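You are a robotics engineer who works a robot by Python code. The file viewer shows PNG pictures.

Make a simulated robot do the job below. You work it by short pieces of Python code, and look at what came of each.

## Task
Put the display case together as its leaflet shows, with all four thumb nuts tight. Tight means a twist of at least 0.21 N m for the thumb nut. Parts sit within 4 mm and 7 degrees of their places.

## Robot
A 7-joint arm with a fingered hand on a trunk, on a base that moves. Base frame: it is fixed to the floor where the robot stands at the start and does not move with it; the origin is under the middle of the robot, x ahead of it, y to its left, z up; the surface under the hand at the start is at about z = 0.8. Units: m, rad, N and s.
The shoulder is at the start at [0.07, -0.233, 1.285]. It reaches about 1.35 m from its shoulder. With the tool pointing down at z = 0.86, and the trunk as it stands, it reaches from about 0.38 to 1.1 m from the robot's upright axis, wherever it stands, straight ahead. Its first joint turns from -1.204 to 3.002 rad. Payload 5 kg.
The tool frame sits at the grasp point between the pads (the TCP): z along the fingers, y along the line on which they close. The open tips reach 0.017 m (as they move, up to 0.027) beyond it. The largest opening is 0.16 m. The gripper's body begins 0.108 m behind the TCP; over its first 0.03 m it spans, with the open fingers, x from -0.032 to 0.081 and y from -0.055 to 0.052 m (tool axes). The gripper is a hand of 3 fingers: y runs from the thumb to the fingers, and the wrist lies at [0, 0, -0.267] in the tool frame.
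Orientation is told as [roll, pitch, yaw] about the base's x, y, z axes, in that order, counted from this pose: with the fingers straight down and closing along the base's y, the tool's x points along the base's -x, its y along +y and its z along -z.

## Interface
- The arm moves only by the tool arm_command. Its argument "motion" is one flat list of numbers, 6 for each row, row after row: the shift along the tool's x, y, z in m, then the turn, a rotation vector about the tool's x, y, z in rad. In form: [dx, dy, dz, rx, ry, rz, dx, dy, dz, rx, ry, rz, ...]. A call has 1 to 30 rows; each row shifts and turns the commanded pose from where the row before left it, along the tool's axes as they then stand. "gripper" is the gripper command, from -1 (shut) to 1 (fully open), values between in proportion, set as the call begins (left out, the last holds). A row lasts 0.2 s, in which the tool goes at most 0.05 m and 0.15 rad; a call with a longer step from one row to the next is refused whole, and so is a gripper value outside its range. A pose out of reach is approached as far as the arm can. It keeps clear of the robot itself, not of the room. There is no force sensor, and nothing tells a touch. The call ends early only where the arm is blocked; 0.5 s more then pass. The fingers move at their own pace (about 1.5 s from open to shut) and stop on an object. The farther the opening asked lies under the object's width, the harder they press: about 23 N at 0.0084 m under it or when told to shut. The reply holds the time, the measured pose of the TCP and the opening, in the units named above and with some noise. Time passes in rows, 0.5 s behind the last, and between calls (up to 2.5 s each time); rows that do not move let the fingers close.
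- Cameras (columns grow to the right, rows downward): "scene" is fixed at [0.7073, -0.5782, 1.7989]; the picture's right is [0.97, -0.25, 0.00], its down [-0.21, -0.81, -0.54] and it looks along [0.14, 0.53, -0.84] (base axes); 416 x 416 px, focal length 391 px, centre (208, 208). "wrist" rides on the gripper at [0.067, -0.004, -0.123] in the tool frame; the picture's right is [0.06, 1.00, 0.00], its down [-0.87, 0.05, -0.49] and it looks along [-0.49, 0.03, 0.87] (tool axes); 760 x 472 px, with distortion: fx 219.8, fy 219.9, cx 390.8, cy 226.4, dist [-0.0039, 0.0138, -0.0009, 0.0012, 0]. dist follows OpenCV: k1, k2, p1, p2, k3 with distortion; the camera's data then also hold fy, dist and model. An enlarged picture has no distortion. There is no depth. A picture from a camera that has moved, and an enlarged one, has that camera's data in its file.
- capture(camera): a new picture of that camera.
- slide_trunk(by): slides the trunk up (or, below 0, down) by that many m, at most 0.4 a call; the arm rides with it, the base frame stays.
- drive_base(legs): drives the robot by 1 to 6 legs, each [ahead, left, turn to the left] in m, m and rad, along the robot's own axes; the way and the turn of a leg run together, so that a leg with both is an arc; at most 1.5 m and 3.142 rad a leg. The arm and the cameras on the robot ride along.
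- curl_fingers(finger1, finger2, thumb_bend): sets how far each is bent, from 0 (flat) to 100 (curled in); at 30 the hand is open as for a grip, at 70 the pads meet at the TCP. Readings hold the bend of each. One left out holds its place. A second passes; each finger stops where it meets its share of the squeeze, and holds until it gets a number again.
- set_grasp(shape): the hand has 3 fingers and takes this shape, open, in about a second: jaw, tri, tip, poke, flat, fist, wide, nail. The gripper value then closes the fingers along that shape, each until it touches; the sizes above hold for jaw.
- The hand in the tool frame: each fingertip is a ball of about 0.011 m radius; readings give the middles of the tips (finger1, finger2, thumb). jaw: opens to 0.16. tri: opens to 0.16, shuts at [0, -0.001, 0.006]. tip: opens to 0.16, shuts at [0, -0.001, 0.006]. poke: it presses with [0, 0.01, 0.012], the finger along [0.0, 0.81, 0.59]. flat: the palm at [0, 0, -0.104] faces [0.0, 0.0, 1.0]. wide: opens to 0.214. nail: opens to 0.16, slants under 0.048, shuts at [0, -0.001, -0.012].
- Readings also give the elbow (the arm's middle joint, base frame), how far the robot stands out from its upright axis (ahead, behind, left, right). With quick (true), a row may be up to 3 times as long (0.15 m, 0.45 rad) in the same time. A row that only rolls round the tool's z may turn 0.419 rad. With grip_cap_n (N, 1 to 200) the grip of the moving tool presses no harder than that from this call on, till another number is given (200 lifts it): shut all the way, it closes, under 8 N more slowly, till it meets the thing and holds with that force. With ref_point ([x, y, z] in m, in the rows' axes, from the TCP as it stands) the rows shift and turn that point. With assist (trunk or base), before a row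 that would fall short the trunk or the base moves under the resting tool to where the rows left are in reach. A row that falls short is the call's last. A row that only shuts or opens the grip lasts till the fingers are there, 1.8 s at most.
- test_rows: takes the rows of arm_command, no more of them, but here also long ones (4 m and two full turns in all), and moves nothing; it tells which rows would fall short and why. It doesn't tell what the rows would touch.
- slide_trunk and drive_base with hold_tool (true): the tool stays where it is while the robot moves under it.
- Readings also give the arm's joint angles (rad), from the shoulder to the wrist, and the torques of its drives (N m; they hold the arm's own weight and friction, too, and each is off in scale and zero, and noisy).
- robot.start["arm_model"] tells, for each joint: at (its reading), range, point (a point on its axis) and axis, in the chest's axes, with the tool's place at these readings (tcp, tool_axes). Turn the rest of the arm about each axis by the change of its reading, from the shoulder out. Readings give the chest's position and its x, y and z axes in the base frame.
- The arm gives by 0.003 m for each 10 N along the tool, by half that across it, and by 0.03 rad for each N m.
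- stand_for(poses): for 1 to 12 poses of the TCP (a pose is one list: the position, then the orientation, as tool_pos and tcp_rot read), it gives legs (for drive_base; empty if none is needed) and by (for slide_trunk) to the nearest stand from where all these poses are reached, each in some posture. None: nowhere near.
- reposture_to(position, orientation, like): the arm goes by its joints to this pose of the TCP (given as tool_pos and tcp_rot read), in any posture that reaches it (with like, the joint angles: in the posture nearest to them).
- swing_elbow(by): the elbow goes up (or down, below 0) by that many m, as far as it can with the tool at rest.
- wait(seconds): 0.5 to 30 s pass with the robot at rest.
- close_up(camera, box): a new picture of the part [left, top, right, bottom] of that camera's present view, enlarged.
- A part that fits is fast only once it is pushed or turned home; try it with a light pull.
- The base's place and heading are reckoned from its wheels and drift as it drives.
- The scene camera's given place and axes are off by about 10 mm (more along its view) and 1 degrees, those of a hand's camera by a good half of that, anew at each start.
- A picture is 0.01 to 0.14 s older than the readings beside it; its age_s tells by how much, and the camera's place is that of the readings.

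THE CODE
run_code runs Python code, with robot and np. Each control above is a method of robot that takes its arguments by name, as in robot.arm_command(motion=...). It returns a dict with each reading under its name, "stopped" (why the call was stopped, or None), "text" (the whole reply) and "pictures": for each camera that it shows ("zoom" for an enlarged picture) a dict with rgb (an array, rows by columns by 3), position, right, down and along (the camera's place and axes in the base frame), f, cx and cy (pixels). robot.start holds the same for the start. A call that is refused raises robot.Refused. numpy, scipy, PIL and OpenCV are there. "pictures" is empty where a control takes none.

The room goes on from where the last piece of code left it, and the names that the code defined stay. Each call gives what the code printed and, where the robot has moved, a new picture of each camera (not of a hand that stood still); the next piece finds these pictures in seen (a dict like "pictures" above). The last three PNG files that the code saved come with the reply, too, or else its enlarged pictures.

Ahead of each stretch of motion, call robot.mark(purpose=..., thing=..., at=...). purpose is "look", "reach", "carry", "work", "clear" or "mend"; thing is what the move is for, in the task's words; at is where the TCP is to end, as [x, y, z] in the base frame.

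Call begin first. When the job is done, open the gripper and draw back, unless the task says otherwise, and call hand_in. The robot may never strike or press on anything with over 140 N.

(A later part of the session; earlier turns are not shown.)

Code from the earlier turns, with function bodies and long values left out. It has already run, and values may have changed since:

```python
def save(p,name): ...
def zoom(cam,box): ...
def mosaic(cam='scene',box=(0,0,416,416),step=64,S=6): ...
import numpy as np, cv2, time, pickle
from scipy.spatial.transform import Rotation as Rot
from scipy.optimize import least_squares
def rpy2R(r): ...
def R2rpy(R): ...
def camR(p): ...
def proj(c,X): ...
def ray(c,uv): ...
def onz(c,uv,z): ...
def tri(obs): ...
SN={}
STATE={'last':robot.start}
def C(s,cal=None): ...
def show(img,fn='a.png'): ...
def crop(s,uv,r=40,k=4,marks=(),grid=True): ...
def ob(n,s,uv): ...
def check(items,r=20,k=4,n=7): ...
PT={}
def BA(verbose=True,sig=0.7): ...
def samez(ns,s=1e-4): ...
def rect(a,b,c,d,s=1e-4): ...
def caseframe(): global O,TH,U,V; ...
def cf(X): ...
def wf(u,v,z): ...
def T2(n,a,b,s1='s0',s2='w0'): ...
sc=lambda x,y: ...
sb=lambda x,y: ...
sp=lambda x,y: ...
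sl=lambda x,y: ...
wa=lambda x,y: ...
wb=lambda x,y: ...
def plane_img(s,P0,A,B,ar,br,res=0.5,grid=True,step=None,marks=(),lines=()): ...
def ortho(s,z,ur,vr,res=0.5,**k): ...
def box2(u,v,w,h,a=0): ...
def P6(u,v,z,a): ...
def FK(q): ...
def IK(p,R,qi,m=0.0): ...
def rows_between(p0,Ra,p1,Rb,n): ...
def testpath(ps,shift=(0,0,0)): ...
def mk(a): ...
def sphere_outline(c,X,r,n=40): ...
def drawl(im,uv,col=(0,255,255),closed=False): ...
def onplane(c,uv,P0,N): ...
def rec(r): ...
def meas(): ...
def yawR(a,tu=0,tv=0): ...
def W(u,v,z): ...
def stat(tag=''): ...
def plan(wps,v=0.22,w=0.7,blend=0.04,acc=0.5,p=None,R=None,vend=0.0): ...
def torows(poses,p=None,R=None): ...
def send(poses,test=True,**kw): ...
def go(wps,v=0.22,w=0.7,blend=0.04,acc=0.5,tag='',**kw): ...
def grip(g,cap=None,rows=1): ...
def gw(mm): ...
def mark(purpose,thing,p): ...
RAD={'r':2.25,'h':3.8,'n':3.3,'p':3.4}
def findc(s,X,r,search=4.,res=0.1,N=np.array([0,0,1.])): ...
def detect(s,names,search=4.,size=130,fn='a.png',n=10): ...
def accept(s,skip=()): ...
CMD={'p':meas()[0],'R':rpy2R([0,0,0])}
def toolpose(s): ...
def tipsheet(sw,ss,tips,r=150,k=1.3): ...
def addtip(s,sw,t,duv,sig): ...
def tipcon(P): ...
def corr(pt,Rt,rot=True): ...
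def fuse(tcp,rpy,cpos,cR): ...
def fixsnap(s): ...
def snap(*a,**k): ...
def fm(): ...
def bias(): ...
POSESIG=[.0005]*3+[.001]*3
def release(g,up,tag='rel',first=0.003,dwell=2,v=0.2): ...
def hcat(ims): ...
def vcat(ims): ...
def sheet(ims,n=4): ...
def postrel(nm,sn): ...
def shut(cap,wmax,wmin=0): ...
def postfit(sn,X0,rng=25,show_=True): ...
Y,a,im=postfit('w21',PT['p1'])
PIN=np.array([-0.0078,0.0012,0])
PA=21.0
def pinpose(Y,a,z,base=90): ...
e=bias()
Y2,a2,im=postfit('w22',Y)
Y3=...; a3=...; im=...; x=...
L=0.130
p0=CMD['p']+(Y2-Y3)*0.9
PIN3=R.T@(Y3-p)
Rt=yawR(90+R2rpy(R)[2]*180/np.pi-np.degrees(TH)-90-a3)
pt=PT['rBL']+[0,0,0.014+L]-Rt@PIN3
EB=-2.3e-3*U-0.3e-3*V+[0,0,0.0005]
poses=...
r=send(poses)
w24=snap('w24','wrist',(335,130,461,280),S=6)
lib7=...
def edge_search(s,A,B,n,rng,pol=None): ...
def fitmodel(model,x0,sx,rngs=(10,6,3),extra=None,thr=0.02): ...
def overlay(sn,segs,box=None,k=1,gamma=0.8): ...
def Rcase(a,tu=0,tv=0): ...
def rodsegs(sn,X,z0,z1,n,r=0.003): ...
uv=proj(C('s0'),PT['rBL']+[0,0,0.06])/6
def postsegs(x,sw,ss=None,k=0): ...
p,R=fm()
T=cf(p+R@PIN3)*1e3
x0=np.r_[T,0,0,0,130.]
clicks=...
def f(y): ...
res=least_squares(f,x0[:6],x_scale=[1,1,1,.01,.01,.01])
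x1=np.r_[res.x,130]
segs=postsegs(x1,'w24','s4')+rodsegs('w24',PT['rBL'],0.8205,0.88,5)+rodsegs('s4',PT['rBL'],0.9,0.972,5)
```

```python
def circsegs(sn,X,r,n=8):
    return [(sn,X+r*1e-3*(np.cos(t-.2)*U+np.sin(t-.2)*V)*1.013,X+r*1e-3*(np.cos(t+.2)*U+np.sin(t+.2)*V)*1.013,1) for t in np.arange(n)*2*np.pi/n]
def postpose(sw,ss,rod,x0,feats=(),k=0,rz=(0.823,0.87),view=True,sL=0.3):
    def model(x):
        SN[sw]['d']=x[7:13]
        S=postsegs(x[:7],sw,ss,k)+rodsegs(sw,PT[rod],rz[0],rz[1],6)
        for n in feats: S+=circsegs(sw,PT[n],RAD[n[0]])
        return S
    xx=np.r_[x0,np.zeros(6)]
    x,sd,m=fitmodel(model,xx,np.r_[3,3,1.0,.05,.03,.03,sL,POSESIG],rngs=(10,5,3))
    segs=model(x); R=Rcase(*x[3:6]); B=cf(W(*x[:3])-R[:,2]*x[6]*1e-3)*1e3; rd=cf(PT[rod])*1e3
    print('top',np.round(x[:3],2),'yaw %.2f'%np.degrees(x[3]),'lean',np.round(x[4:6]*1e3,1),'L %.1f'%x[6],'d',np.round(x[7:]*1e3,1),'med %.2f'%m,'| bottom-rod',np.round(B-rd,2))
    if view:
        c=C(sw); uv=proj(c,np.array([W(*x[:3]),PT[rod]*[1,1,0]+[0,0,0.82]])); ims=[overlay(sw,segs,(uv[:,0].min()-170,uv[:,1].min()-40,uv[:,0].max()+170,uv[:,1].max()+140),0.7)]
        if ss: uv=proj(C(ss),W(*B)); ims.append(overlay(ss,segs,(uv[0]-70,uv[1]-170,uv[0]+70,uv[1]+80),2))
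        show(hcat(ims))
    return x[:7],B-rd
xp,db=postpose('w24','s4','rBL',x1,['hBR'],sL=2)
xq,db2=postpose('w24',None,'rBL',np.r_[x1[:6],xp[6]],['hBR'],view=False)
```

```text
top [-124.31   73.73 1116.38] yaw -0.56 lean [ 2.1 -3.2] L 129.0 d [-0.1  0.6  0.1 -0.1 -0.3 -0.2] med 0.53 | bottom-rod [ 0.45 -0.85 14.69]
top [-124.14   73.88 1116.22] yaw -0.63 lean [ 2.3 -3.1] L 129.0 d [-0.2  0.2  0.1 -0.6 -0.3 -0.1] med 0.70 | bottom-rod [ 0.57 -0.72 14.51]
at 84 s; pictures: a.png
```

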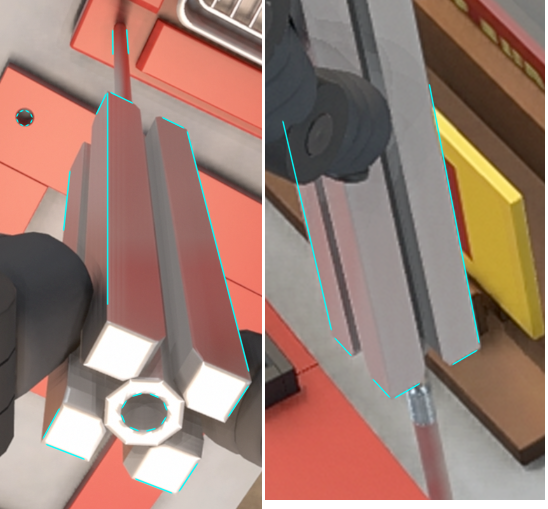

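```python
def nudge(du,dv,dz,yaw=0,v=0.03,lean=(0,0),about=None,rows=None):
    dR=Rot.from_rotvec(np.array([0,0,np.radians(yaw)])+lean[0]*V-lean[1]*U).as_matrix()
    p=CMD['p']+(du*U+dv*V+[0,0,dz])*1e-3
    if about is not None:
        pm=fm()[0]; p=p+(dR-np.eye(3))@(pm-about)
    return go([(p,dR@CMD['R'])],v=v,w=0.3,acc=0.2)
def relook(rod,xprev,pprev,feats=(),k=0,scene=True,rz=(0.823,0.87),view=True):
    n=len(SN); sw,ss='w%d'%(n+100),'s%d'%(n+100)
    snap(sw,'wrist',(335,120,461,285),S=5)
    if scene:
        uv=proj(C('s0'),PT[rod]+[0,0,0.05])/6; snap(ss,'scene',(uv[0]-34,uv[1]-34,uv[0]+35,uv[1]+35))
    p,R=fm(); dR=R@pprev[1].T
    T=cf(p+dR@(W(*xprev[:3])-pprev[0]))*1e3; Rn=dR@Rcase(*xprev[3:6]); x0=np.r_[T,np.arctan2(Rn[:,0]@V,Rn[:,0]@U),Rn[:,2]@U,Rn[:,2]@V,xprev[6]]
    x,db=postpose(sw,ss if scene else None,rod,x0,feats,k,rz,view,sL=0.05); return x,db,toolpose(sw)
tp=toolpose('w24'); xp[6]=129.0
nudge(-db[0],-db[1],-12,yaw=0.55,about=W(*xp[:3]))
xp,db,tp=relook('rBL',xp,tp,['hBR'])
```

```text
t84.5 tcp [-119.1   81.9 1091.3] a 112.61 zdir(u,v) [-2.9 -3.4] | err [-1.5 -0.9  1.7] [-3.4  2.9 -0.4] | w 37.0 q [ 2.18  0.25 -1.94  2.   -1.14  0.45 -0.68]
top [-124.59   75.45 1105.24] yaw 0.24 lean [ 3.2 -1.2] L 129.0 d [ 0.1  0.1  0.3 -0.1 -0.2 -0.2] med 0.38 | bottom-rod [0.01 0.61 3.52]
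at 85 s; pictures: scene, wrist, a.png
```

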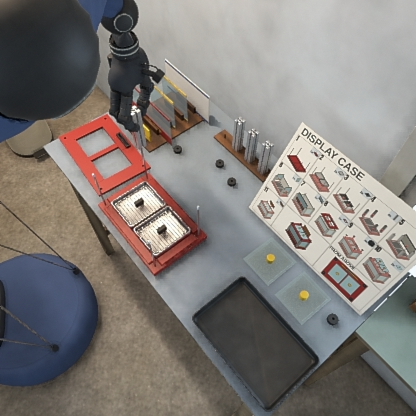

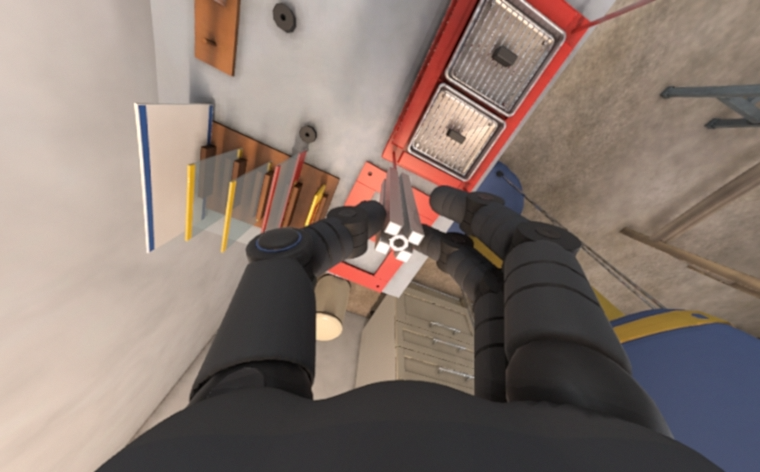

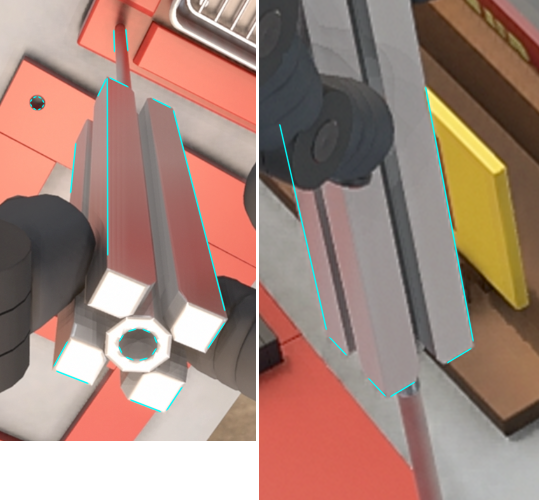

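```python
nudge(0,-0.5,-12,v=0.02)
xp,db,tp=relook('rBL',xp,tp,['hBR'],view=True); print(tp[1].T@(W(*xp[:3])-tp[0])*1e3,STATE['last']['joint torques'])
```

```text
t85.7 tcp [-118.7   82.4 1078.4] a 112.61 zdir(u,v) [-2.9 -3.4] | err [-1.   0.1  0.8] [-3.4  2.9 -0.4] | w 37.0 q [ 2.17  0.25 -1.96  2.   -1.13  0.43 -0.67]
top [-123.9    74.88 1092.01] yaw 0.27 lean [ 2.9 -1.3] L 129.0 d [ 0.2 -0.7  0.3 -0.2  0.  -0.2] med 0.40 | bottom-rod [ 0.75  0.05 -9.72]
[ -7.2694   4.0066 -14.2098] [47.55, 1.75, 23.74, -13.32, -0.34, -0.28, -0.36]
at 86 s; pictures: scene, wrist, a.png
```

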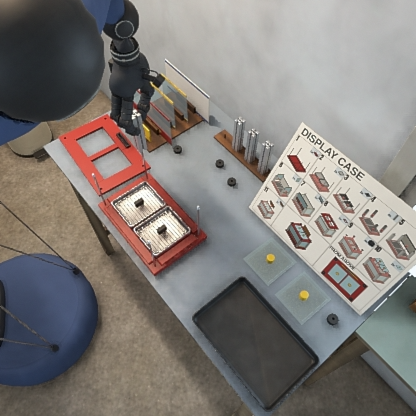

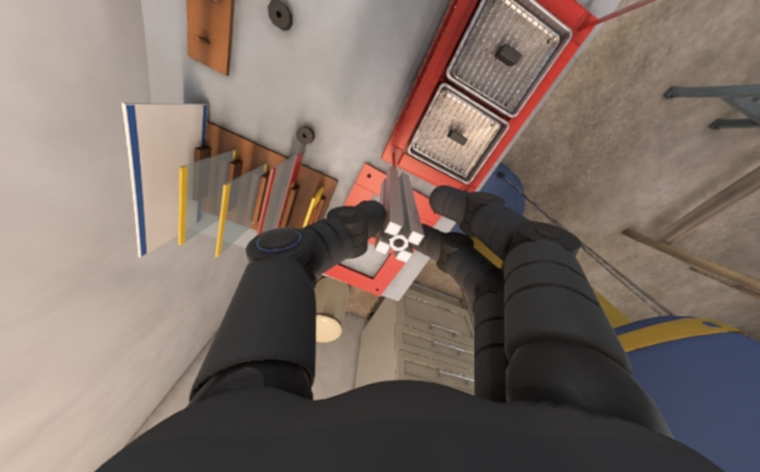

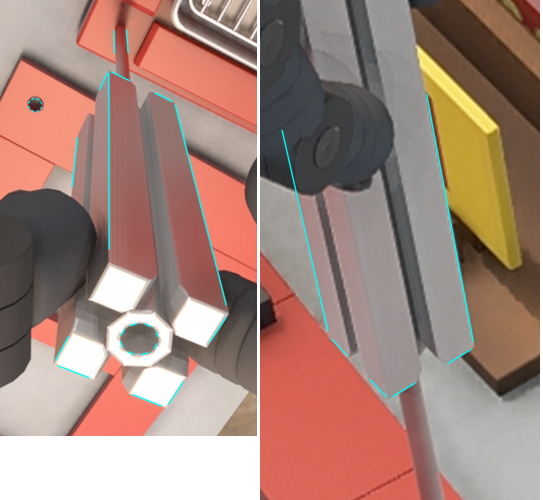

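```python
nudge(-0.8,0.1,-130,v=0.08)
def topcheck(xprev,pprev):
    sw='w%d'%(len(SN)+100); snap(sw,'wrist',(335,120,461,285),S=5); p,R=fm()
    X=p+R@pprev[1].T@(W(*xprev[:3])-pprev[0]); Y,a,im=postfit(sw,X); print('top',np.round(cf(Y)*1e3,1),'yaw',a); return sw,Y,a,im
sw,Y,a,im=topcheck(xp,tp); print(STATE['last']['joint torques']); show(hcat([im,SN[sw]['img'][::2,::2]]))
```

```text
t88.2 tcp [-121.    82.1  947.3] a 112.61 zdir(u,v) [-2.2 -5.2] | err [-2.6 -0.3 -0.3] [-5.2  2.2 -0.4] | w 37.1 q [ 2.01  0.21 -2.05  2.01 -1.05  0.24 -0.65]
top [-125.7   75.7  961.3] yaw 0.0
[50.17, 2.77, 25.19, -10.55, -0.01, -0.41, -0.21]
at 88 s; pictures: scene, wrist, a.png
```

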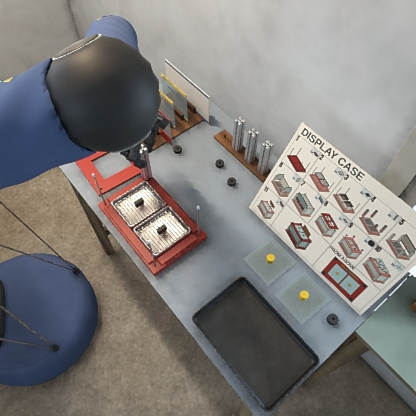

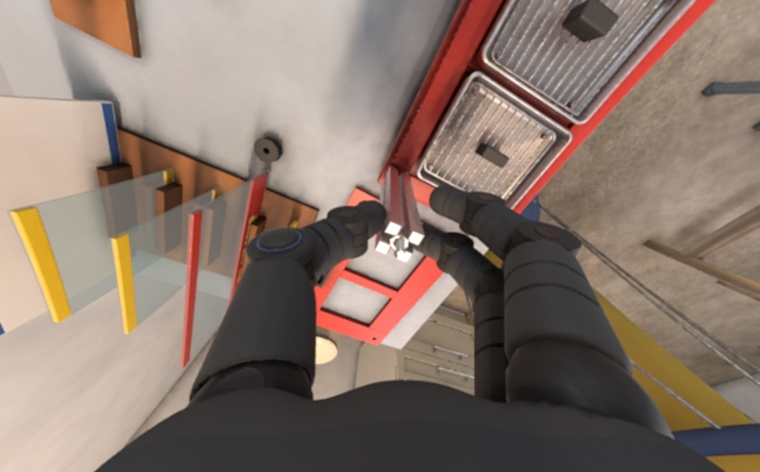

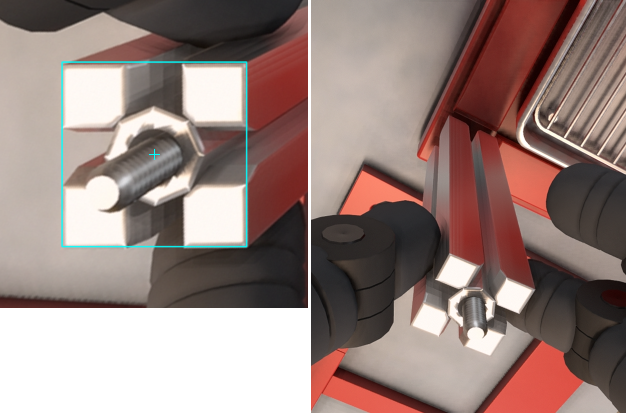

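```python
nudge(0.3,-0.3,-12.8,v=0.03); sw,Y,a,im=topcheck(xp,tp); print(STATE['last']['joint torques'],cf(fm()[0])*1e3)
if fm()[0][2]<0.9375:
    mark('clear','first post',CMD['p']+[0,0,0.07])
    r=rec(robot.arm_command(motion=[0.]*18,gripper=gw(46))); stat()
    def topost(nm,name,base=90,yaw=0):
        pt,Rt=pinpose(PT[nm],yaw,0.9232,base); mark('reach',name,pt); p0=CMD['p']
        go([(np.r_[p0[:2],1.02],None),(np.r_[(pt-EB)[:2],1.02],Rt),(pt-EB+[0,0,0.04],None,0.14),(pt-EB,None,0.07)],v=0.25,w=0.72,blend=[0.025,0.035,0.0])
        sw='w%d'%(len(SN)+100); snap(sw,'wrist',(335,150,461,280),S=5)
        Y,a,im=postfit(sw,PT[nm]); p,R=fm(); x=R.T@(Y-p)*1e3; print(np.round(cf(Y)*1e3,1),a,'in tool',np.round(x,1)); show(im); return Y,a,x
    Y2,a2,x=topost('p2','second post')
```

```text
t89.1 tcp [-120.7   80.8  937.5] a 112.61 zdir(u,v) [-1.1 -2.6] | err [-2.5 -1.3  2.7] [-2.6  1.1 -0.4] | w 37.1 q [ 1.99  0.21 -2.06  2.   -1.05  0.22 -0.65]
top [-125.6   74.   951.1] yaw 0.5
[47.04, 0.1, 23.2, -8.42, 0.32, 0.22, -0.18] [-120.6416   80.5406  936.8521]
 t90.2 tcp [-121.5   82.1  935.2] a 112.61 zdir(u,v) [-2.9 -3.4] | err [-3.3 -0.1  0.4] [-3.4  2.9 -0.4] | w 50.4 q [ 1.99  0.21 -2.06  2.01 -1.05  0.22 -0.65]
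 t93.7 tcp [-40.7 378.7 921. ] a 110.89 zdir(u,v) [-0.4 -4.5] | err [-1.9 -0.7 -1.7] [-4.5  0.4 -1.9] | w 46.3 q [ 1.87 -0.07 -2.24  1.09 -1.07  0.57 -1.16]
[-47.8 375.2 937.8] 0.0 in tool [ -8.2   0.6 -16.1]
at 94 s; pictures: scene, wrist, a.png
```

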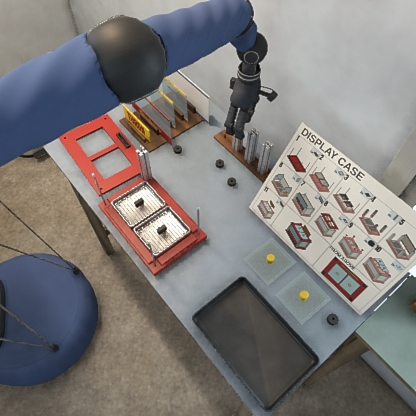

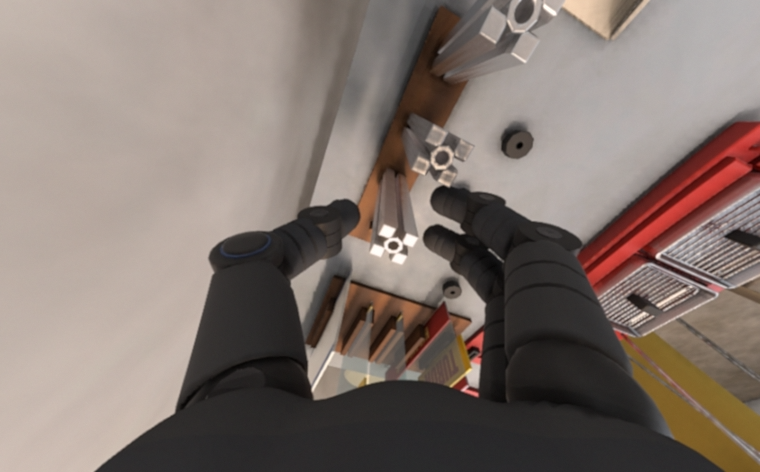

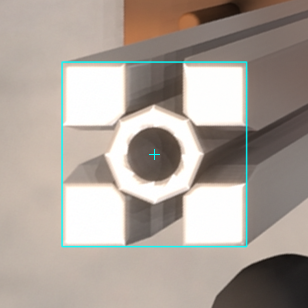

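```python
def scenepost(ss,rod,x0=None):
    rd=cf(PT[rod])*1e3
    def model(x):
        T=W(*x[:3]); R=Rcase(x[3]); P=lambda a,b,z:T+R@np.array([a,b,z])*1e-3; h=11.9; S=[]
        S+=[(ss,P(h,h,-5),P(h,h,-110),10),(ss,P(-h,-h,-5),P(-h,-h,-110),10),(ss,P(h,-h,-5),P(h,-h,-110),10)]
        for s in (1,-1): S+=[(ss,P(h,s*4.5,0),P(h,s*11,0),3),(ss,P(s*4.5,-h,0),P(s*11,-h,0),3),(ss,P(-h,s*6,0),P(-h,s*11,0),2),(ss,P(s*6,h,0),P(s*11,h,0),2)]
        return S
    x,sd,m=fitmodel(model,np.r_[rd[:2],950.5,0],[.4,.4,5,.1],rngs=(5,3)); print(rod,np.round(x[:3],1),'yaw %.1f'%np.degrees(x[3]),'med %.2f'%m)
    uv=proj(C(ss),W(*x[:3])); return overlay(ss,model(x),(uv[0]-70,uv[1]-60,uv[0]+80,uv[1]+230),1.3)
s5=snap('s5','scene',(85,135,215,270))
a=detect('s5',['rFL','rBL','rFR','rBR'],2,fn=None,size=100); b=scenepost('s5','rBL'); show(vcat([a,b]),'c.png')
def pinch_carry(nm,Y2,a2,rod,name,base=90,base2=None):
    base2=base if base2 is None else base2
    r=rec(robot.curl_fingers(finger2=74,thumb_bend=74)); print(r['fingertips'],r['bend'])
    sw='w%d'%(len(SN)+100); snap(sw,'wrist',(335,150,461,280),S=5)
    Y3,a3,im=postfit(sw,PT[nm]); p,R=fm(); PIN3=R.T@(Y3-p); ah=np.degrees(R2rpy(R)[2]-TH); print('held',np.round(PIN3*1e3,1),a3,ah)
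    assert abs(a3-a2)<4 and abs(PIN3[0]+0.0078)<0.0025
    Rt=yawR(ah-a3+base2-base); pt=PT[rod]+[0,0,0.010+0.129]-Rt@PIN3; mark('carry',name,np.r_[pt[:2],0.936])
    p0=CMD['p']+(Y2-Y3)*0.9
    poses=[(p0,CMD['R'])]*2+plan([(p0+[0,0,0.05],None,0.08),(np.r_[p0[:2],pt[2]+0.016],None),(pt-EB+[0,0,0.016],Rt),(pt-EB,None,0.04)],v=0.22,blend=[0,0.05,0.008],p=p0)
    r=send(poses); stat()
    p,R=fm(); T=cf(p+R@PIN3)*1e3
    return np.r_[T,0,0,0,129.],(p,R)
xp,tp=pinch_carry('p2',Y2,a2,'rFL','second post')
xp,db,tp=relook('rFL',xp,tp,['hFR'],scene=False)
```

```text
rBL [-125.    74.2  951.6] yaw 1.3 med 0.33
[[0.0148, 0.0349, 0.0062], [-0.0154, 0.0224, 0.0055], [-0.0003, -0.0174, 0.0052]] [58.0, 65.0, 67.0]
held [ -8.8   3.3 -14.9] -1.5 110.85415302371308
 t99.8 tcp [-118.1  -67.9 1097.5] a 112.38 zdir(u,v) [-2.4 -2.1] | err [-2.2  0.4  1.2] [-2.1  2.4  0.4] | w 37.3 q [ 2.21  0.39 -1.83  2.35 -1.15  0.42 -0.43]
top [-123.84  -75.39 1112.98] yaw 0.39 lean [-24.6 -13.1] L 129.0 d [ 0.3 -0.   0.   0.   0.4  0.1] med 0.21 | bottom-rod [ 4.35  1.29 11.28]
at 100 s; pictures: scene, wrist, c.png, a.png
```

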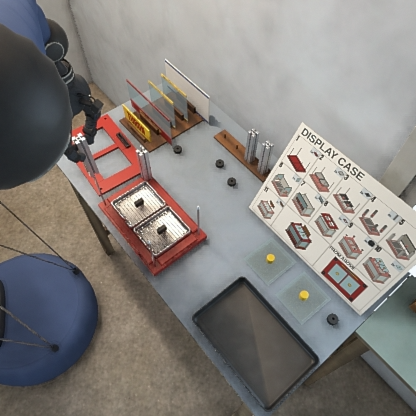

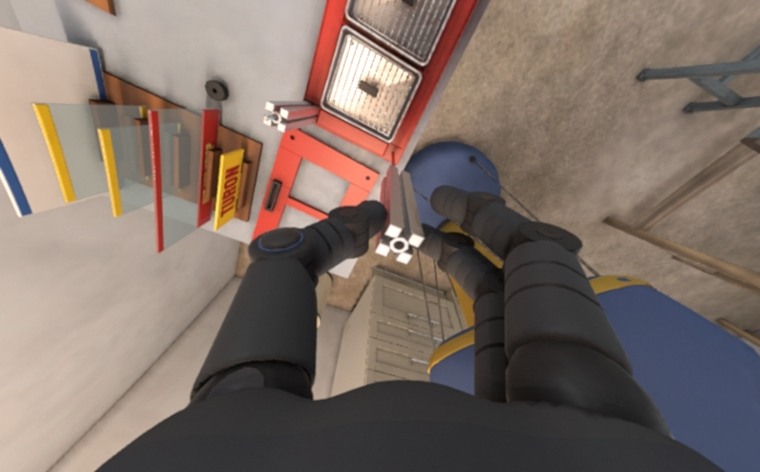

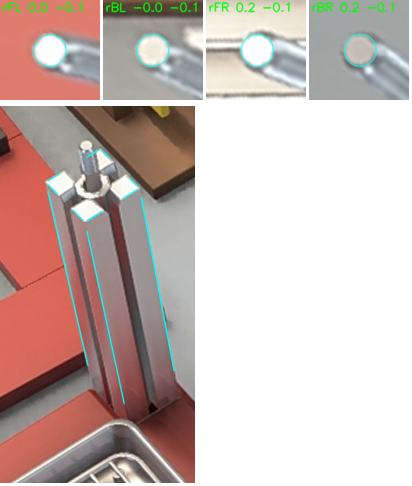

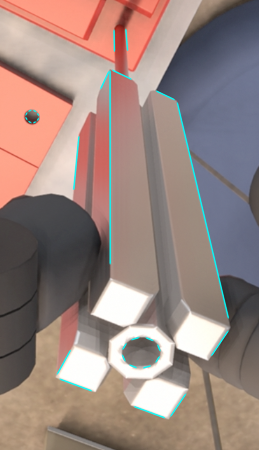

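```python
def align(xp,db,gap,rod):
    B=PT[rod]+(db[0]*U+db[1]*V+[0,0,db[2]])*1e-3
    nudge(-db[0],-db[1],gap-db[2],yaw=-np.degrees(xp[3]),lean=(-xp[4],-xp[5]),about=B,v=0.025)
align(xp,db,3.0,'rFL')
xp,db,tp=relook('rFL',xp,tp,['hFR'],scene=True)
```

```text
t101.0 tcp [-119.8  -67.5 1088.7] a 112.04 zdir(u,v) [-26.9 -10.9] | err [-2.5  0.7  0.8] [2.1 2.3 1.2] | w 37.3 q [ 2.19  0.4  -1.83  2.34 -1.14  0.41 -0.44]
top [-125.83  -75.41 1103.28] yaw 0.13 lean [ 5.2 -5.2] L 129.0 d [ 0.4  0.3  0.9 -0.  -0.2 -0.2] med 0.22 | bottom-rod [-1.48  0.26  1.53]
at 101 s; pictures: scene, wrist, a.png
```

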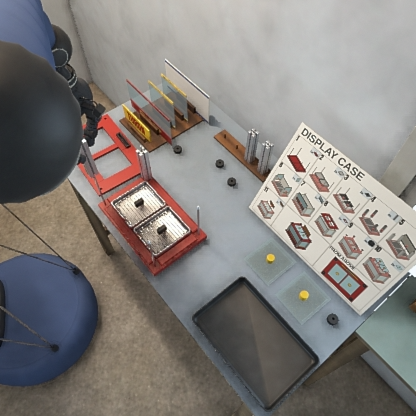

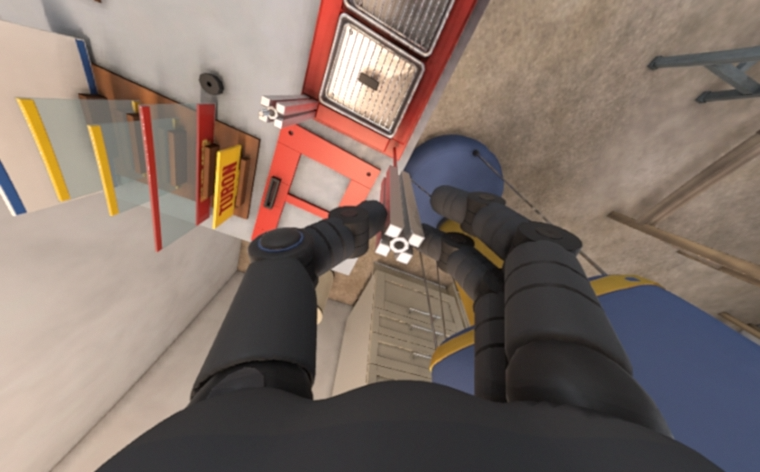

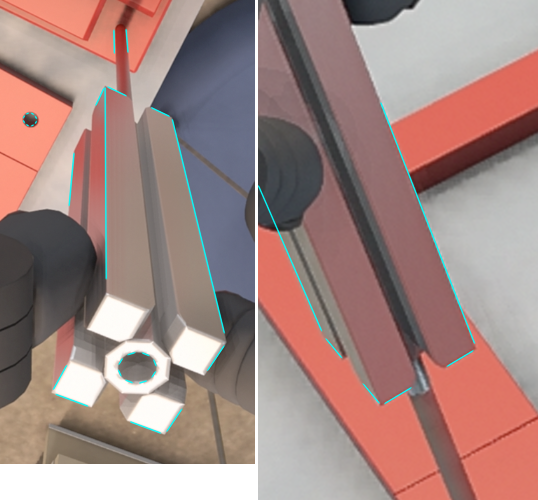

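```python
def enter(xp,db,rod,depth=9):
    B=PT[rod]+(db[0]*U+db[1]*V+[0,0,db[2]])*1e-3; dR=Rot.from_rotvec(np.array([0,0,-xp[3]])+0.6*(-xp[4]*V+xp[5]*U)).as_matrix()
    p1=CMD['p']-(db[0]*U+db[1]*V)*1e-3+(dR-np.eye(3))@(fm()[0]-B); R1=dR@CMD['R']
    poses=[(p1,R1)]*2+plan([(p1-[0,0,(db[2]+depth)*1e-3],None)],v=0.02,acc=0.1,p=p1,R=R1); send(poses); stat('enter')
enter(xp,db,'rFL')
xp,db,tp=relook('rFL',xp,tp,['hFR'],scene=True); print(tp[1].T@(W(*xp[:3])-tp[0])*1e3,STATE['last']['joint torques'])
```

```text
enter t103.2 tcp [-119.1  -68.8 1077.9] a 111.98 zdir(u,v) [-22.4 -16.6] | err [-3.  -0.7  0.6] [-0.5  0.9  2.6] | w 37.3 q [ 2.17  0.39 -1.84  2.35 -1.14  0.39 -0.43]
top [-125.11  -75.82 1091.06] yaw 0.13 lean [-1.2 -1.2] L 129.0 d [ 0.3 -0.5  2.3 -0.   0.  -0.1] med 0.25 | bottom-rod [  0.06  -0.66 -10.7 ]
[ -8.2764   4.352  -15.2063] [40.89, -2.17, 20.71, -14.06, -0.18, -0.06, -0.26]
at 103 s; pictures: scene, wrist, a.png
```

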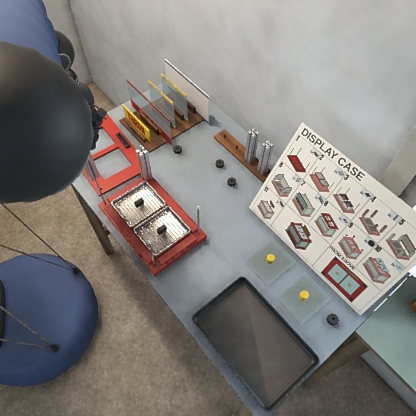

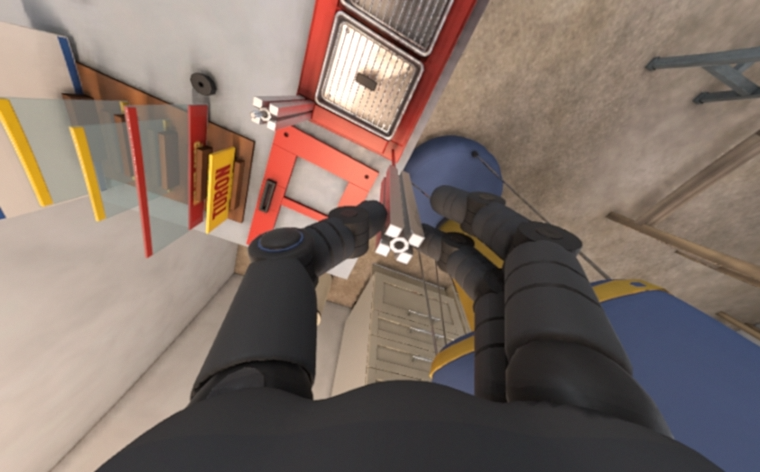

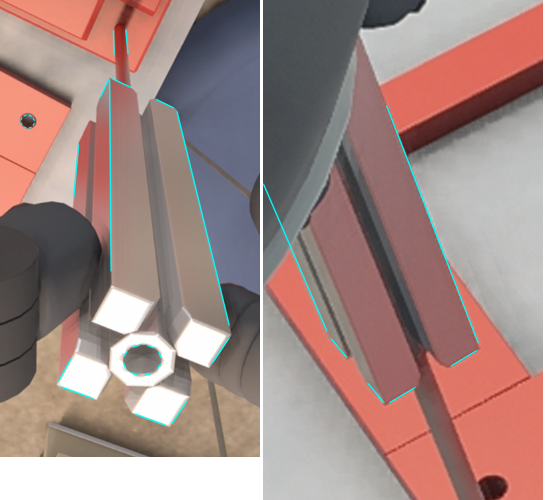

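```python
def seat(xp,tp,rod):
    p,R=fm(); T=p+R@tp[1].T@(W(*xp[:3])-tp[0]); d=PT[rod]-T; d[2]=0; d*=0.7; dz=0.9505-T[2]; p0=CMD['p']
    go([(p0+d+[0,0,dz+0.016],None,0.08),(p0+d+[0,0,dz],None,0.025)],blend=0.0,acc=0.2,tag='seat')
    sw,Y,a,im=topcheck(xp,tp); print(STATE['last']['joint torques']); return Y,a,im
Y,a,im=seat(xp,tp,'rFL'); show(im,'c.png')
if Y[2]<0.954 and abs(a)<3:
    mark('clear','second post',CMD['p']+[0,0,0.07])
    r=rec(robot.arm_command(motion=[0.]*18,gripper=gw(46))); stat()
    Y2,a2,x=topost('p3','third post')
```

```text
seat t106.1 tcp [-119.   -69.3  935.8] a 112.04 zdir(u,v) [-23.3 -17. ] | err [-2.4 -1.4  1.3] [-0.8  1.9  3.6] | w 37.4 q [ 1.97  0.33 -1.99  2.34 -1.09  0.1  -0.44]
top [-124.5  -75.7  950.9] yaw 0.25
[40.53, -2.17, 18.55, -4.97, -0.13, 0.5, -0.51]
 t107.1 tcp [-118.5  -69.5  932.9] a 111.92 zdir(u,v) [-23.4 -16.9] | err [-2.  -1.6 -1.6] [-0.8  1.9  1.6] | w 49.3 q [ 1.97  0.33 -1.99  2.34 -1.09  0.1  -0.44]
 t111.3 tcp [ 18.8 378.3 922.9] a 110.89 zdir(u,v) [ 0.7 -1.9] | err [-2.4 -0.9  0.2] [-1.9 -0.7 -1.9] | w 47.2 q [ 1.85 -0.01 -2.22  1.06 -1.12  0.55 -1.26]
[ 12.6 375.1 937.8] 0.5 in tool [ -7.    0.4 -14.6]
at 111 s; pictures: scene, wrist, c.png, a.png
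```

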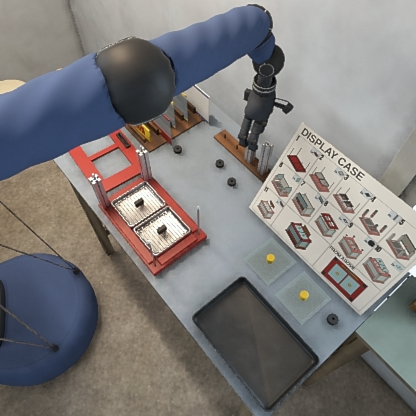

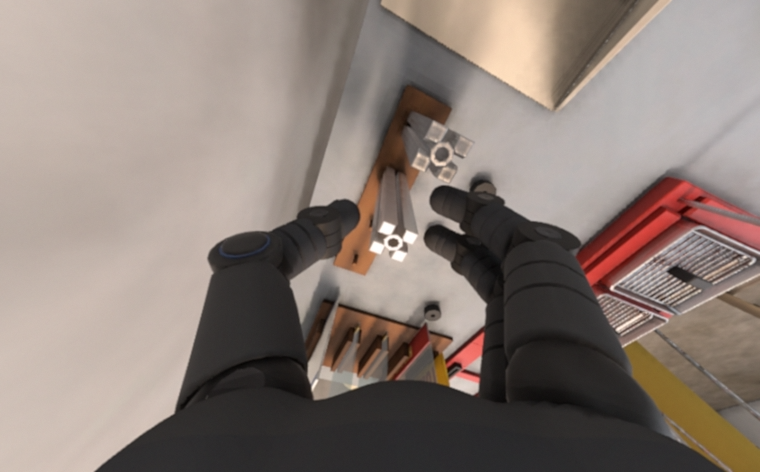

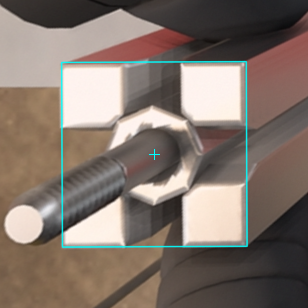

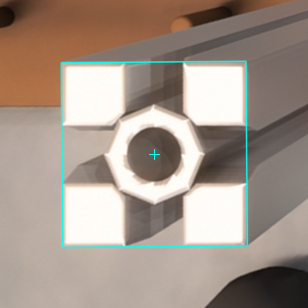

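```python
s6=snap('s6','scene',(85,135,215,270))
a=detect('s6',['rFL','rBL','rFR','rBR'],2,fn=None,size=100); b=scenepost('s6','rFL'); show(hcat([a,b]),'c.png')
xp,tp=pinch_carry('p3',Y2,a2,'rFR','third post')
xp,db,tp=relook('rFR',xp,tp,[],scene=False)
```

```text
rFL [-125.   -74.8  950.3] yaw -4.4 med 0.52
[[0.0156, 0.0331, 0.0053], [-0.015, 0.0219, 0.0055], [0.0003, -0.0171, 0.0053]] [59.0, 64.0, 67.0]
held [ -8.1   4.5 -14.3] -1.0 110.86195518865745
 t117.5 tcp [ 130.1  -71.  1098.5] a 111.86 zdir(u,v) [0. 0.] | err [-3.1 -3.6  1.6] [0. 0. 0.] | w 37.8 q [ 2.32  0.76 -2.12  2.24 -1.25  0.4  -1.  ]
top [ 125.1   -76.42 1113.33] yaw 0.21 lean [-3.9  1.1] L 129.0 d [-0.1 -0.2  0.   0.3 -0.1 -0.1] med 0.28 | bottom-rod [ 0.58 -1.57 11.56]
at 117 s; pictures: scene, wrist, c.png, a.png
```

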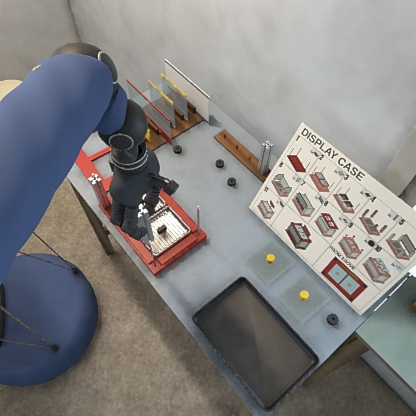

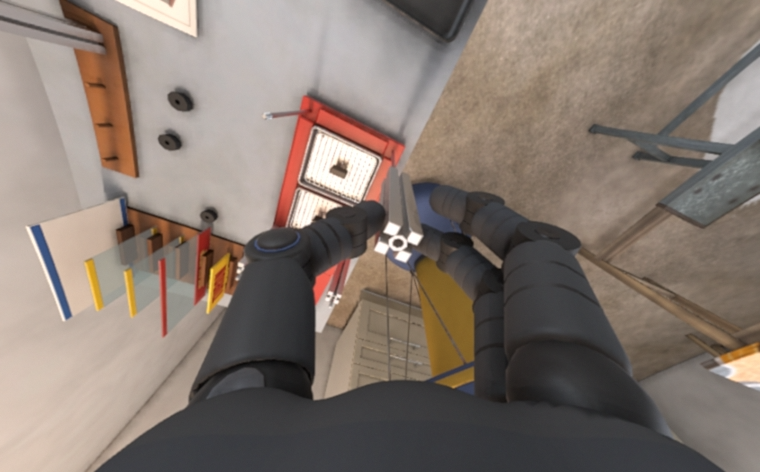

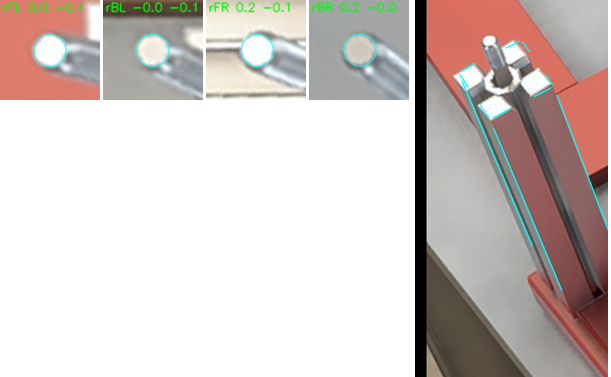

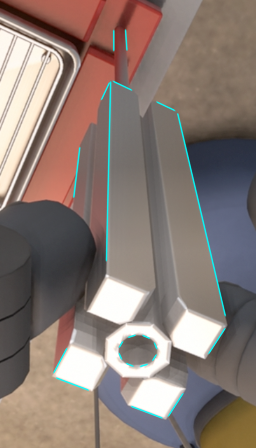

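```python
align(xp,db,3.5,'rFR')
xp,db,tp=relook('rFR',xp,tp,[],scene=True)
show(hcat([ortho('s6',951.5,(u-22,u+22),(v-22,v+22),0.12,grid=False,lines=[box2(u,v,24,24)]) for u,v in ((-125,-75),(-125,75))]),'c.png')
```

```text
t118.4 tcp [ 131.1  -67.6 1087.4] a 111.86 zdir(u,v) [0. 0.] | err [-2.  -1.6 -1.5] [-1.1 -3.9  3.7] | w 37.8 q [ 2.3   0.76 -2.12  2.24 -1.25  0.39 -1.  ]
top [ 124.76  -74.54 1100.9 ] yaw 0.24 lean [4.9 1.4] L 129.0 d [ 0.2 -0.   2.7 -0.1  0.1 -0. ] med 0.26 | bottom-rod [-0.88  0.28 -0.87]
at 118 s; pictures: scene, wrist, a.png, c.png
```

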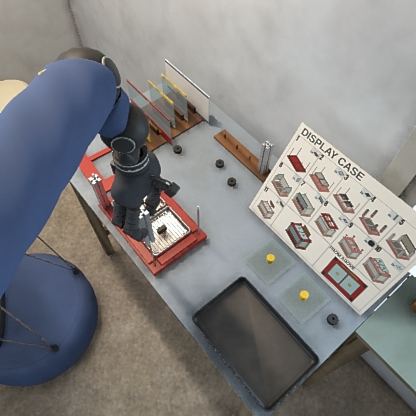

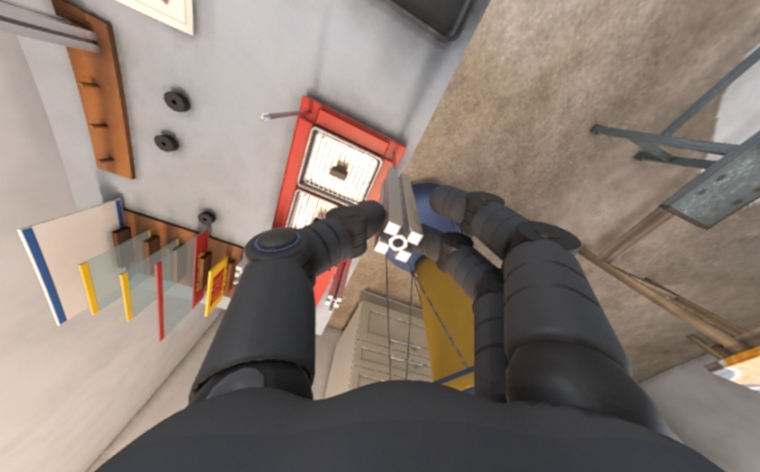

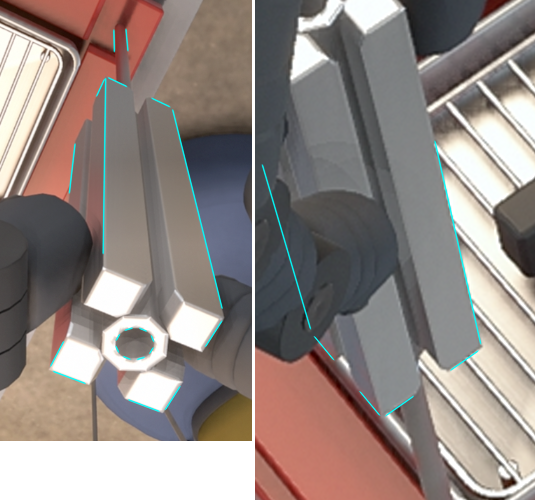

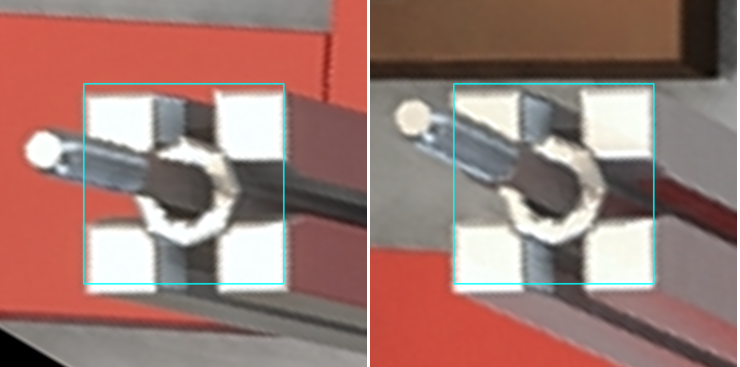

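```python
sw=[n for n in SN if SN[n]['cam']=='wrist'][-1]
x2,db2=postpose(sw,None,'rFR',xp+[0,0,1.5,0,0,0,0],view=False,sL=0.05); tp=toolpose(sw)
db=(db+db2)/2; xp=(xp+x2)/2
enter(xp,db,'rFR')
xp,db,tp=relook('rFR',xp,tp,[],scene=False); print(tp[1].T@(W(*xp[:3])-tp[0])*1e3,STATE['last']['joint torques'])
```

```text
top [ 125.99  -73.73 1103.05] yaw 0.20 lean [4.2 0.8] L 129.0 d [ 0.  -0.2  0.   0.3  0.   0. ] med 0.29 | bottom-rod [0.43 1.17 1.27]
enter t120.1 tcp [ 130.3  -69.  1079. ] a 111.29 zdir(u,v) [-3.2 -0.2] | err [-2.7 -2.2 -0.7] [-1.9  2.  -2.5] | w 37.8 q [ 2.29  0.76 -2.12  2.25 -1.24  0.37 -0.98]
top [ 125.5   -74.7  1094.48] yaw -0.38 lean [-0.8  0.5] L 129.0 d [-0.2 -0.2  0.   0.3 -0.3 -0.1] med 0.30 | bottom-rod [ 0.58  0.24 -7.3 ]
[ -6.7372   3.4553 -15.1437] [37.46, -9.92, 24.47, -13.63, -0.24, -0.4, -0.22]
at 120 s; pictures: scene, wrist, a.png
```

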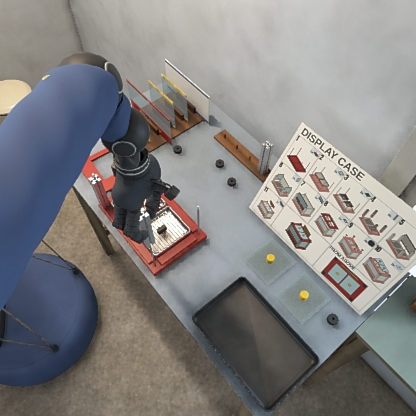

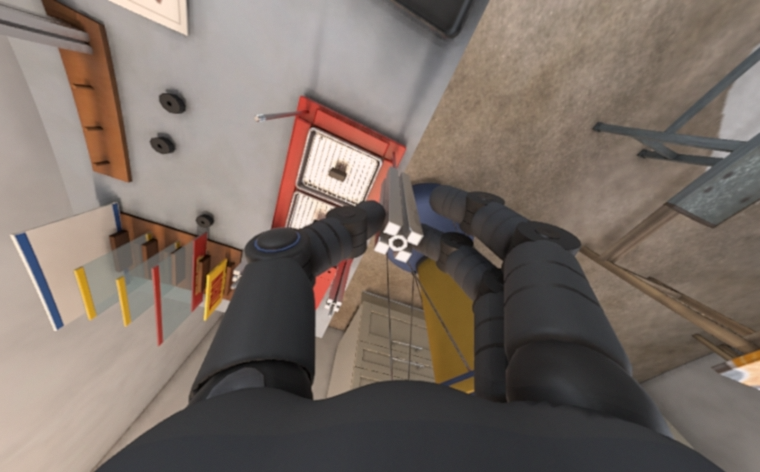

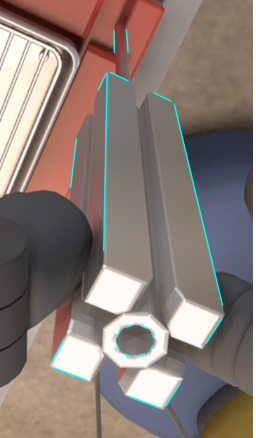

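```python
Y,a,im=seat(xp,tp,'rFR'); show(im,'c.png')
if Y[2]<0.954 and abs(a)<3:
    mark('clear','third post',CMD['p']+[0,0,0.07])
    r=rec(robot.arm_command(motion=[0.]*18,gripper=gw(46))); stat()
    pt,Rt=pinpose(PT['p4'],0,0.9232,-90); mark('reach','fourth post',pt); p0=CMD['p']
    go([(np.r_[p0[:2],1.02],None),(W(85,120,1025),yawR(15)),(np.r_[(pt-EB)[:2],1.02],Rt),(pt-EB+[0,0,0.04],None,0.14),(pt-EB,None,0.07)],v=0.25,w=0.73,blend=[0.025,0.05,0.025,0.0])
    sw='w%d'%(len(SN)+100); snap(sw,'wrist',(335,150,461,280),S=5)
    Y2,a2,im=postfit(sw,PT['p4']); p,R=fm(); x=R.T@(Y2-p)*1e3; print(np.round(cf(Y2)*1e3,1),a2,'in tool',np.round(x,1)); show(im)
```

```text
seat t122.9 tcp [130.7 -67.4 937.9] a 111.40 zdir(u,v) [-3.2 -0.2] | err [-2.  -0.6  2.4] [-1.9  2.  -0.5] | w 37.6 q [ 2.08  0.74 -2.22  2.24 -1.12  0.12 -0.98]
top [125.4 -73.6 952.3] yaw -0.5
[40.75, -9.83, 22.29, -9.13, -0.21, -0.36, -0.25]
 t123.9 tcp [130.9 -68.1 935.6] a 111.29 zdir(u,v) [-3.2 -0.2] | err [-1.8 -1.3  0.1] [-1.9  2.  -2.5] | w 47.5 q [ 2.08  0.74 -2.22  2.24 -1.12  0.11 -0.98]
 t130.3 tcp [ 65.3 370.4 920.2] a -69.02 zdir(u,v) [-4.  -3.7] | err [-2.3 -1.1 -2.5] [-3.7  4.  -0.3] | w 44.3 q [ 1.8   0.06 -2.12  1.04 -1.21  0.46  1.76]
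[ 72.1 375.5 937.8] 0.0 in tool [ -7.5   3.3 -16.9]
at 130 s; pictures: scene, wrist, c.png, a.png
```

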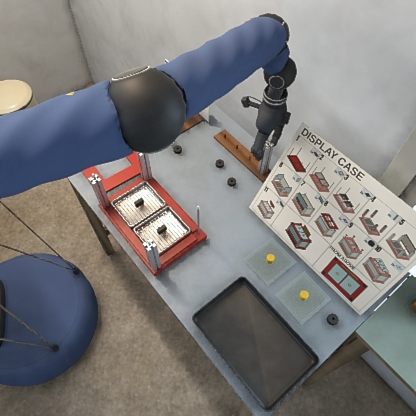

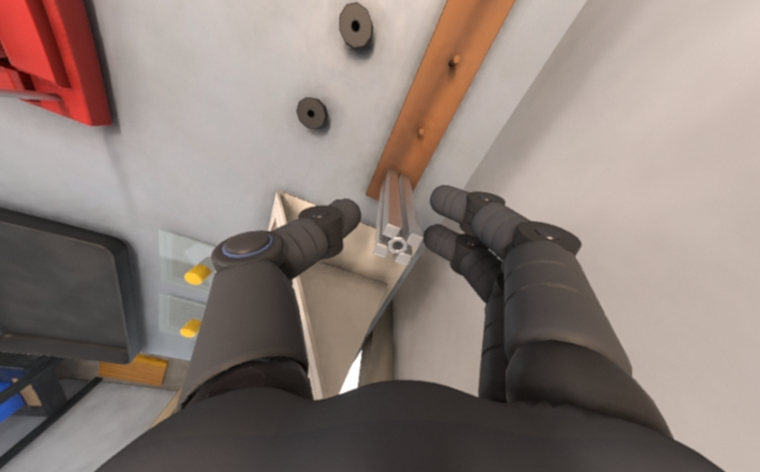

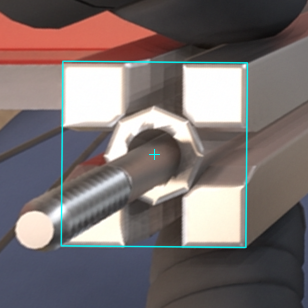

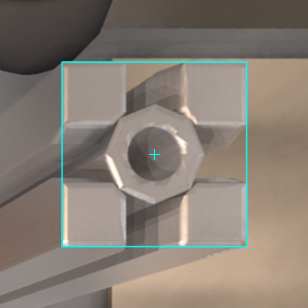

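```python
xp,tp=pinch_carry('p4',Y2,a2,'rBR','fourth post',base=-90)
xp,db,tp=relook('rBR',xp,tp,[],k=2,scene=False)
```

```text
[[0.0151, 0.0337, 0.0073], [-0.0149, 0.0222, 0.0056], [-0.0006, -0.0159, 0.0053]] [58.0, 64.0, 67.0]
held [ -8.    4.6 -15.3] -0.25 -69.03592188878783
 t135.6 tcp [ 120.1   66.3 1095.3] a -69.02 zdir(u,v) [-4.  -3.7] | err [-1.5 -1.8 -0.7] [-3.7  3.9 -4.1] | w 37.6 q [ 2.21  0.57 -2.1   1.95 -1.23  0.44  2.07]
top [ 125.02   72.61 1111.49] yaw -0.96 lean [ 3.4 16.3] L 129.0 d [ 0.4 -0.1  0.1  0.1  0.5  0.1] med 0.29 | bottom-rod [-0.43 -4.49  9.75]
at 136 s; pictures: scene, wrist, a.png
```

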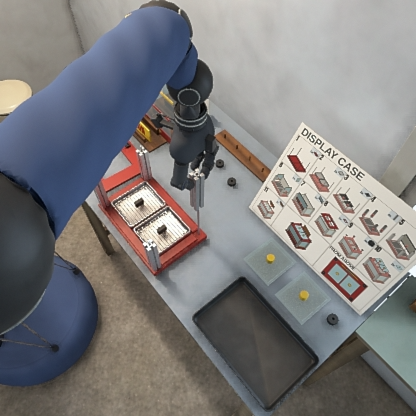

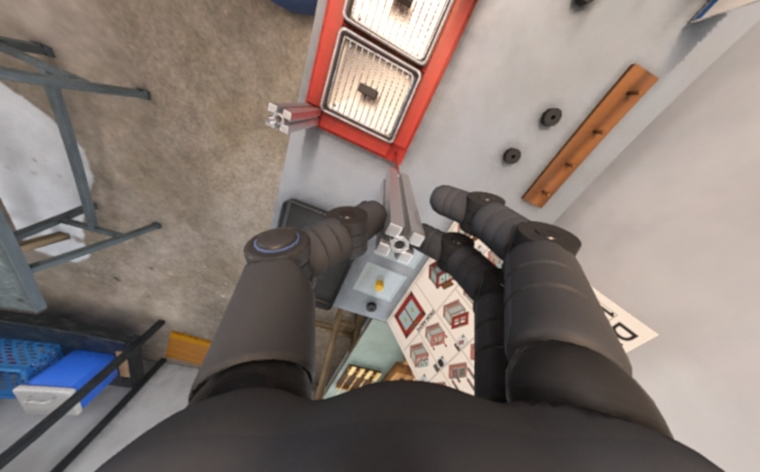

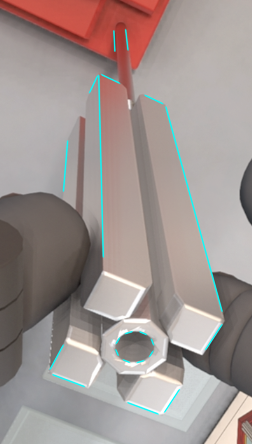

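```python
align(xp,db,4.5,'rBR')
xp,db,tp=relook('rBR',xp,tp,[],k=2,scene=True)
sw=[n for n in SN if SN[n]['cam']=='wrist'][-1]
x2,db2=postpose(sw,None,'rBR',xp,k=2,view=False,sL=0.05); tp=toolpose(sw)
```

```text
t136.3 tcp [ 119.4   69.7 1090.1] a -67.87 zdir(u,v) [-0.6 14.9] | err [-2.3 -1.  -0.5] [-1.5  3.9 -0.8] | w 37.6 q [ 2.21  0.57 -2.1   1.95 -1.22  0.41  2.06]
top [ 125.74   75.04 1105.15] yaw 0.01 lean [1.3 0.6] L 129.0 d [-0.7 -0.2  0.3  0.9 -0.1  0. ] med 0.29 | bottom-rod [ 0.56 -0.04  3.39]
top [ 125.58   75.32 1105.71] yaw 0.03 lean [-0.4 -0. ] L 129.0 d [-0.3 -0.1  0.1  0.1 -0.4 -0.1] med 0.26 | bottom-rod [0.61 0.32 3.95]
at 136 s; pictures: scene, wrist, a.png
```

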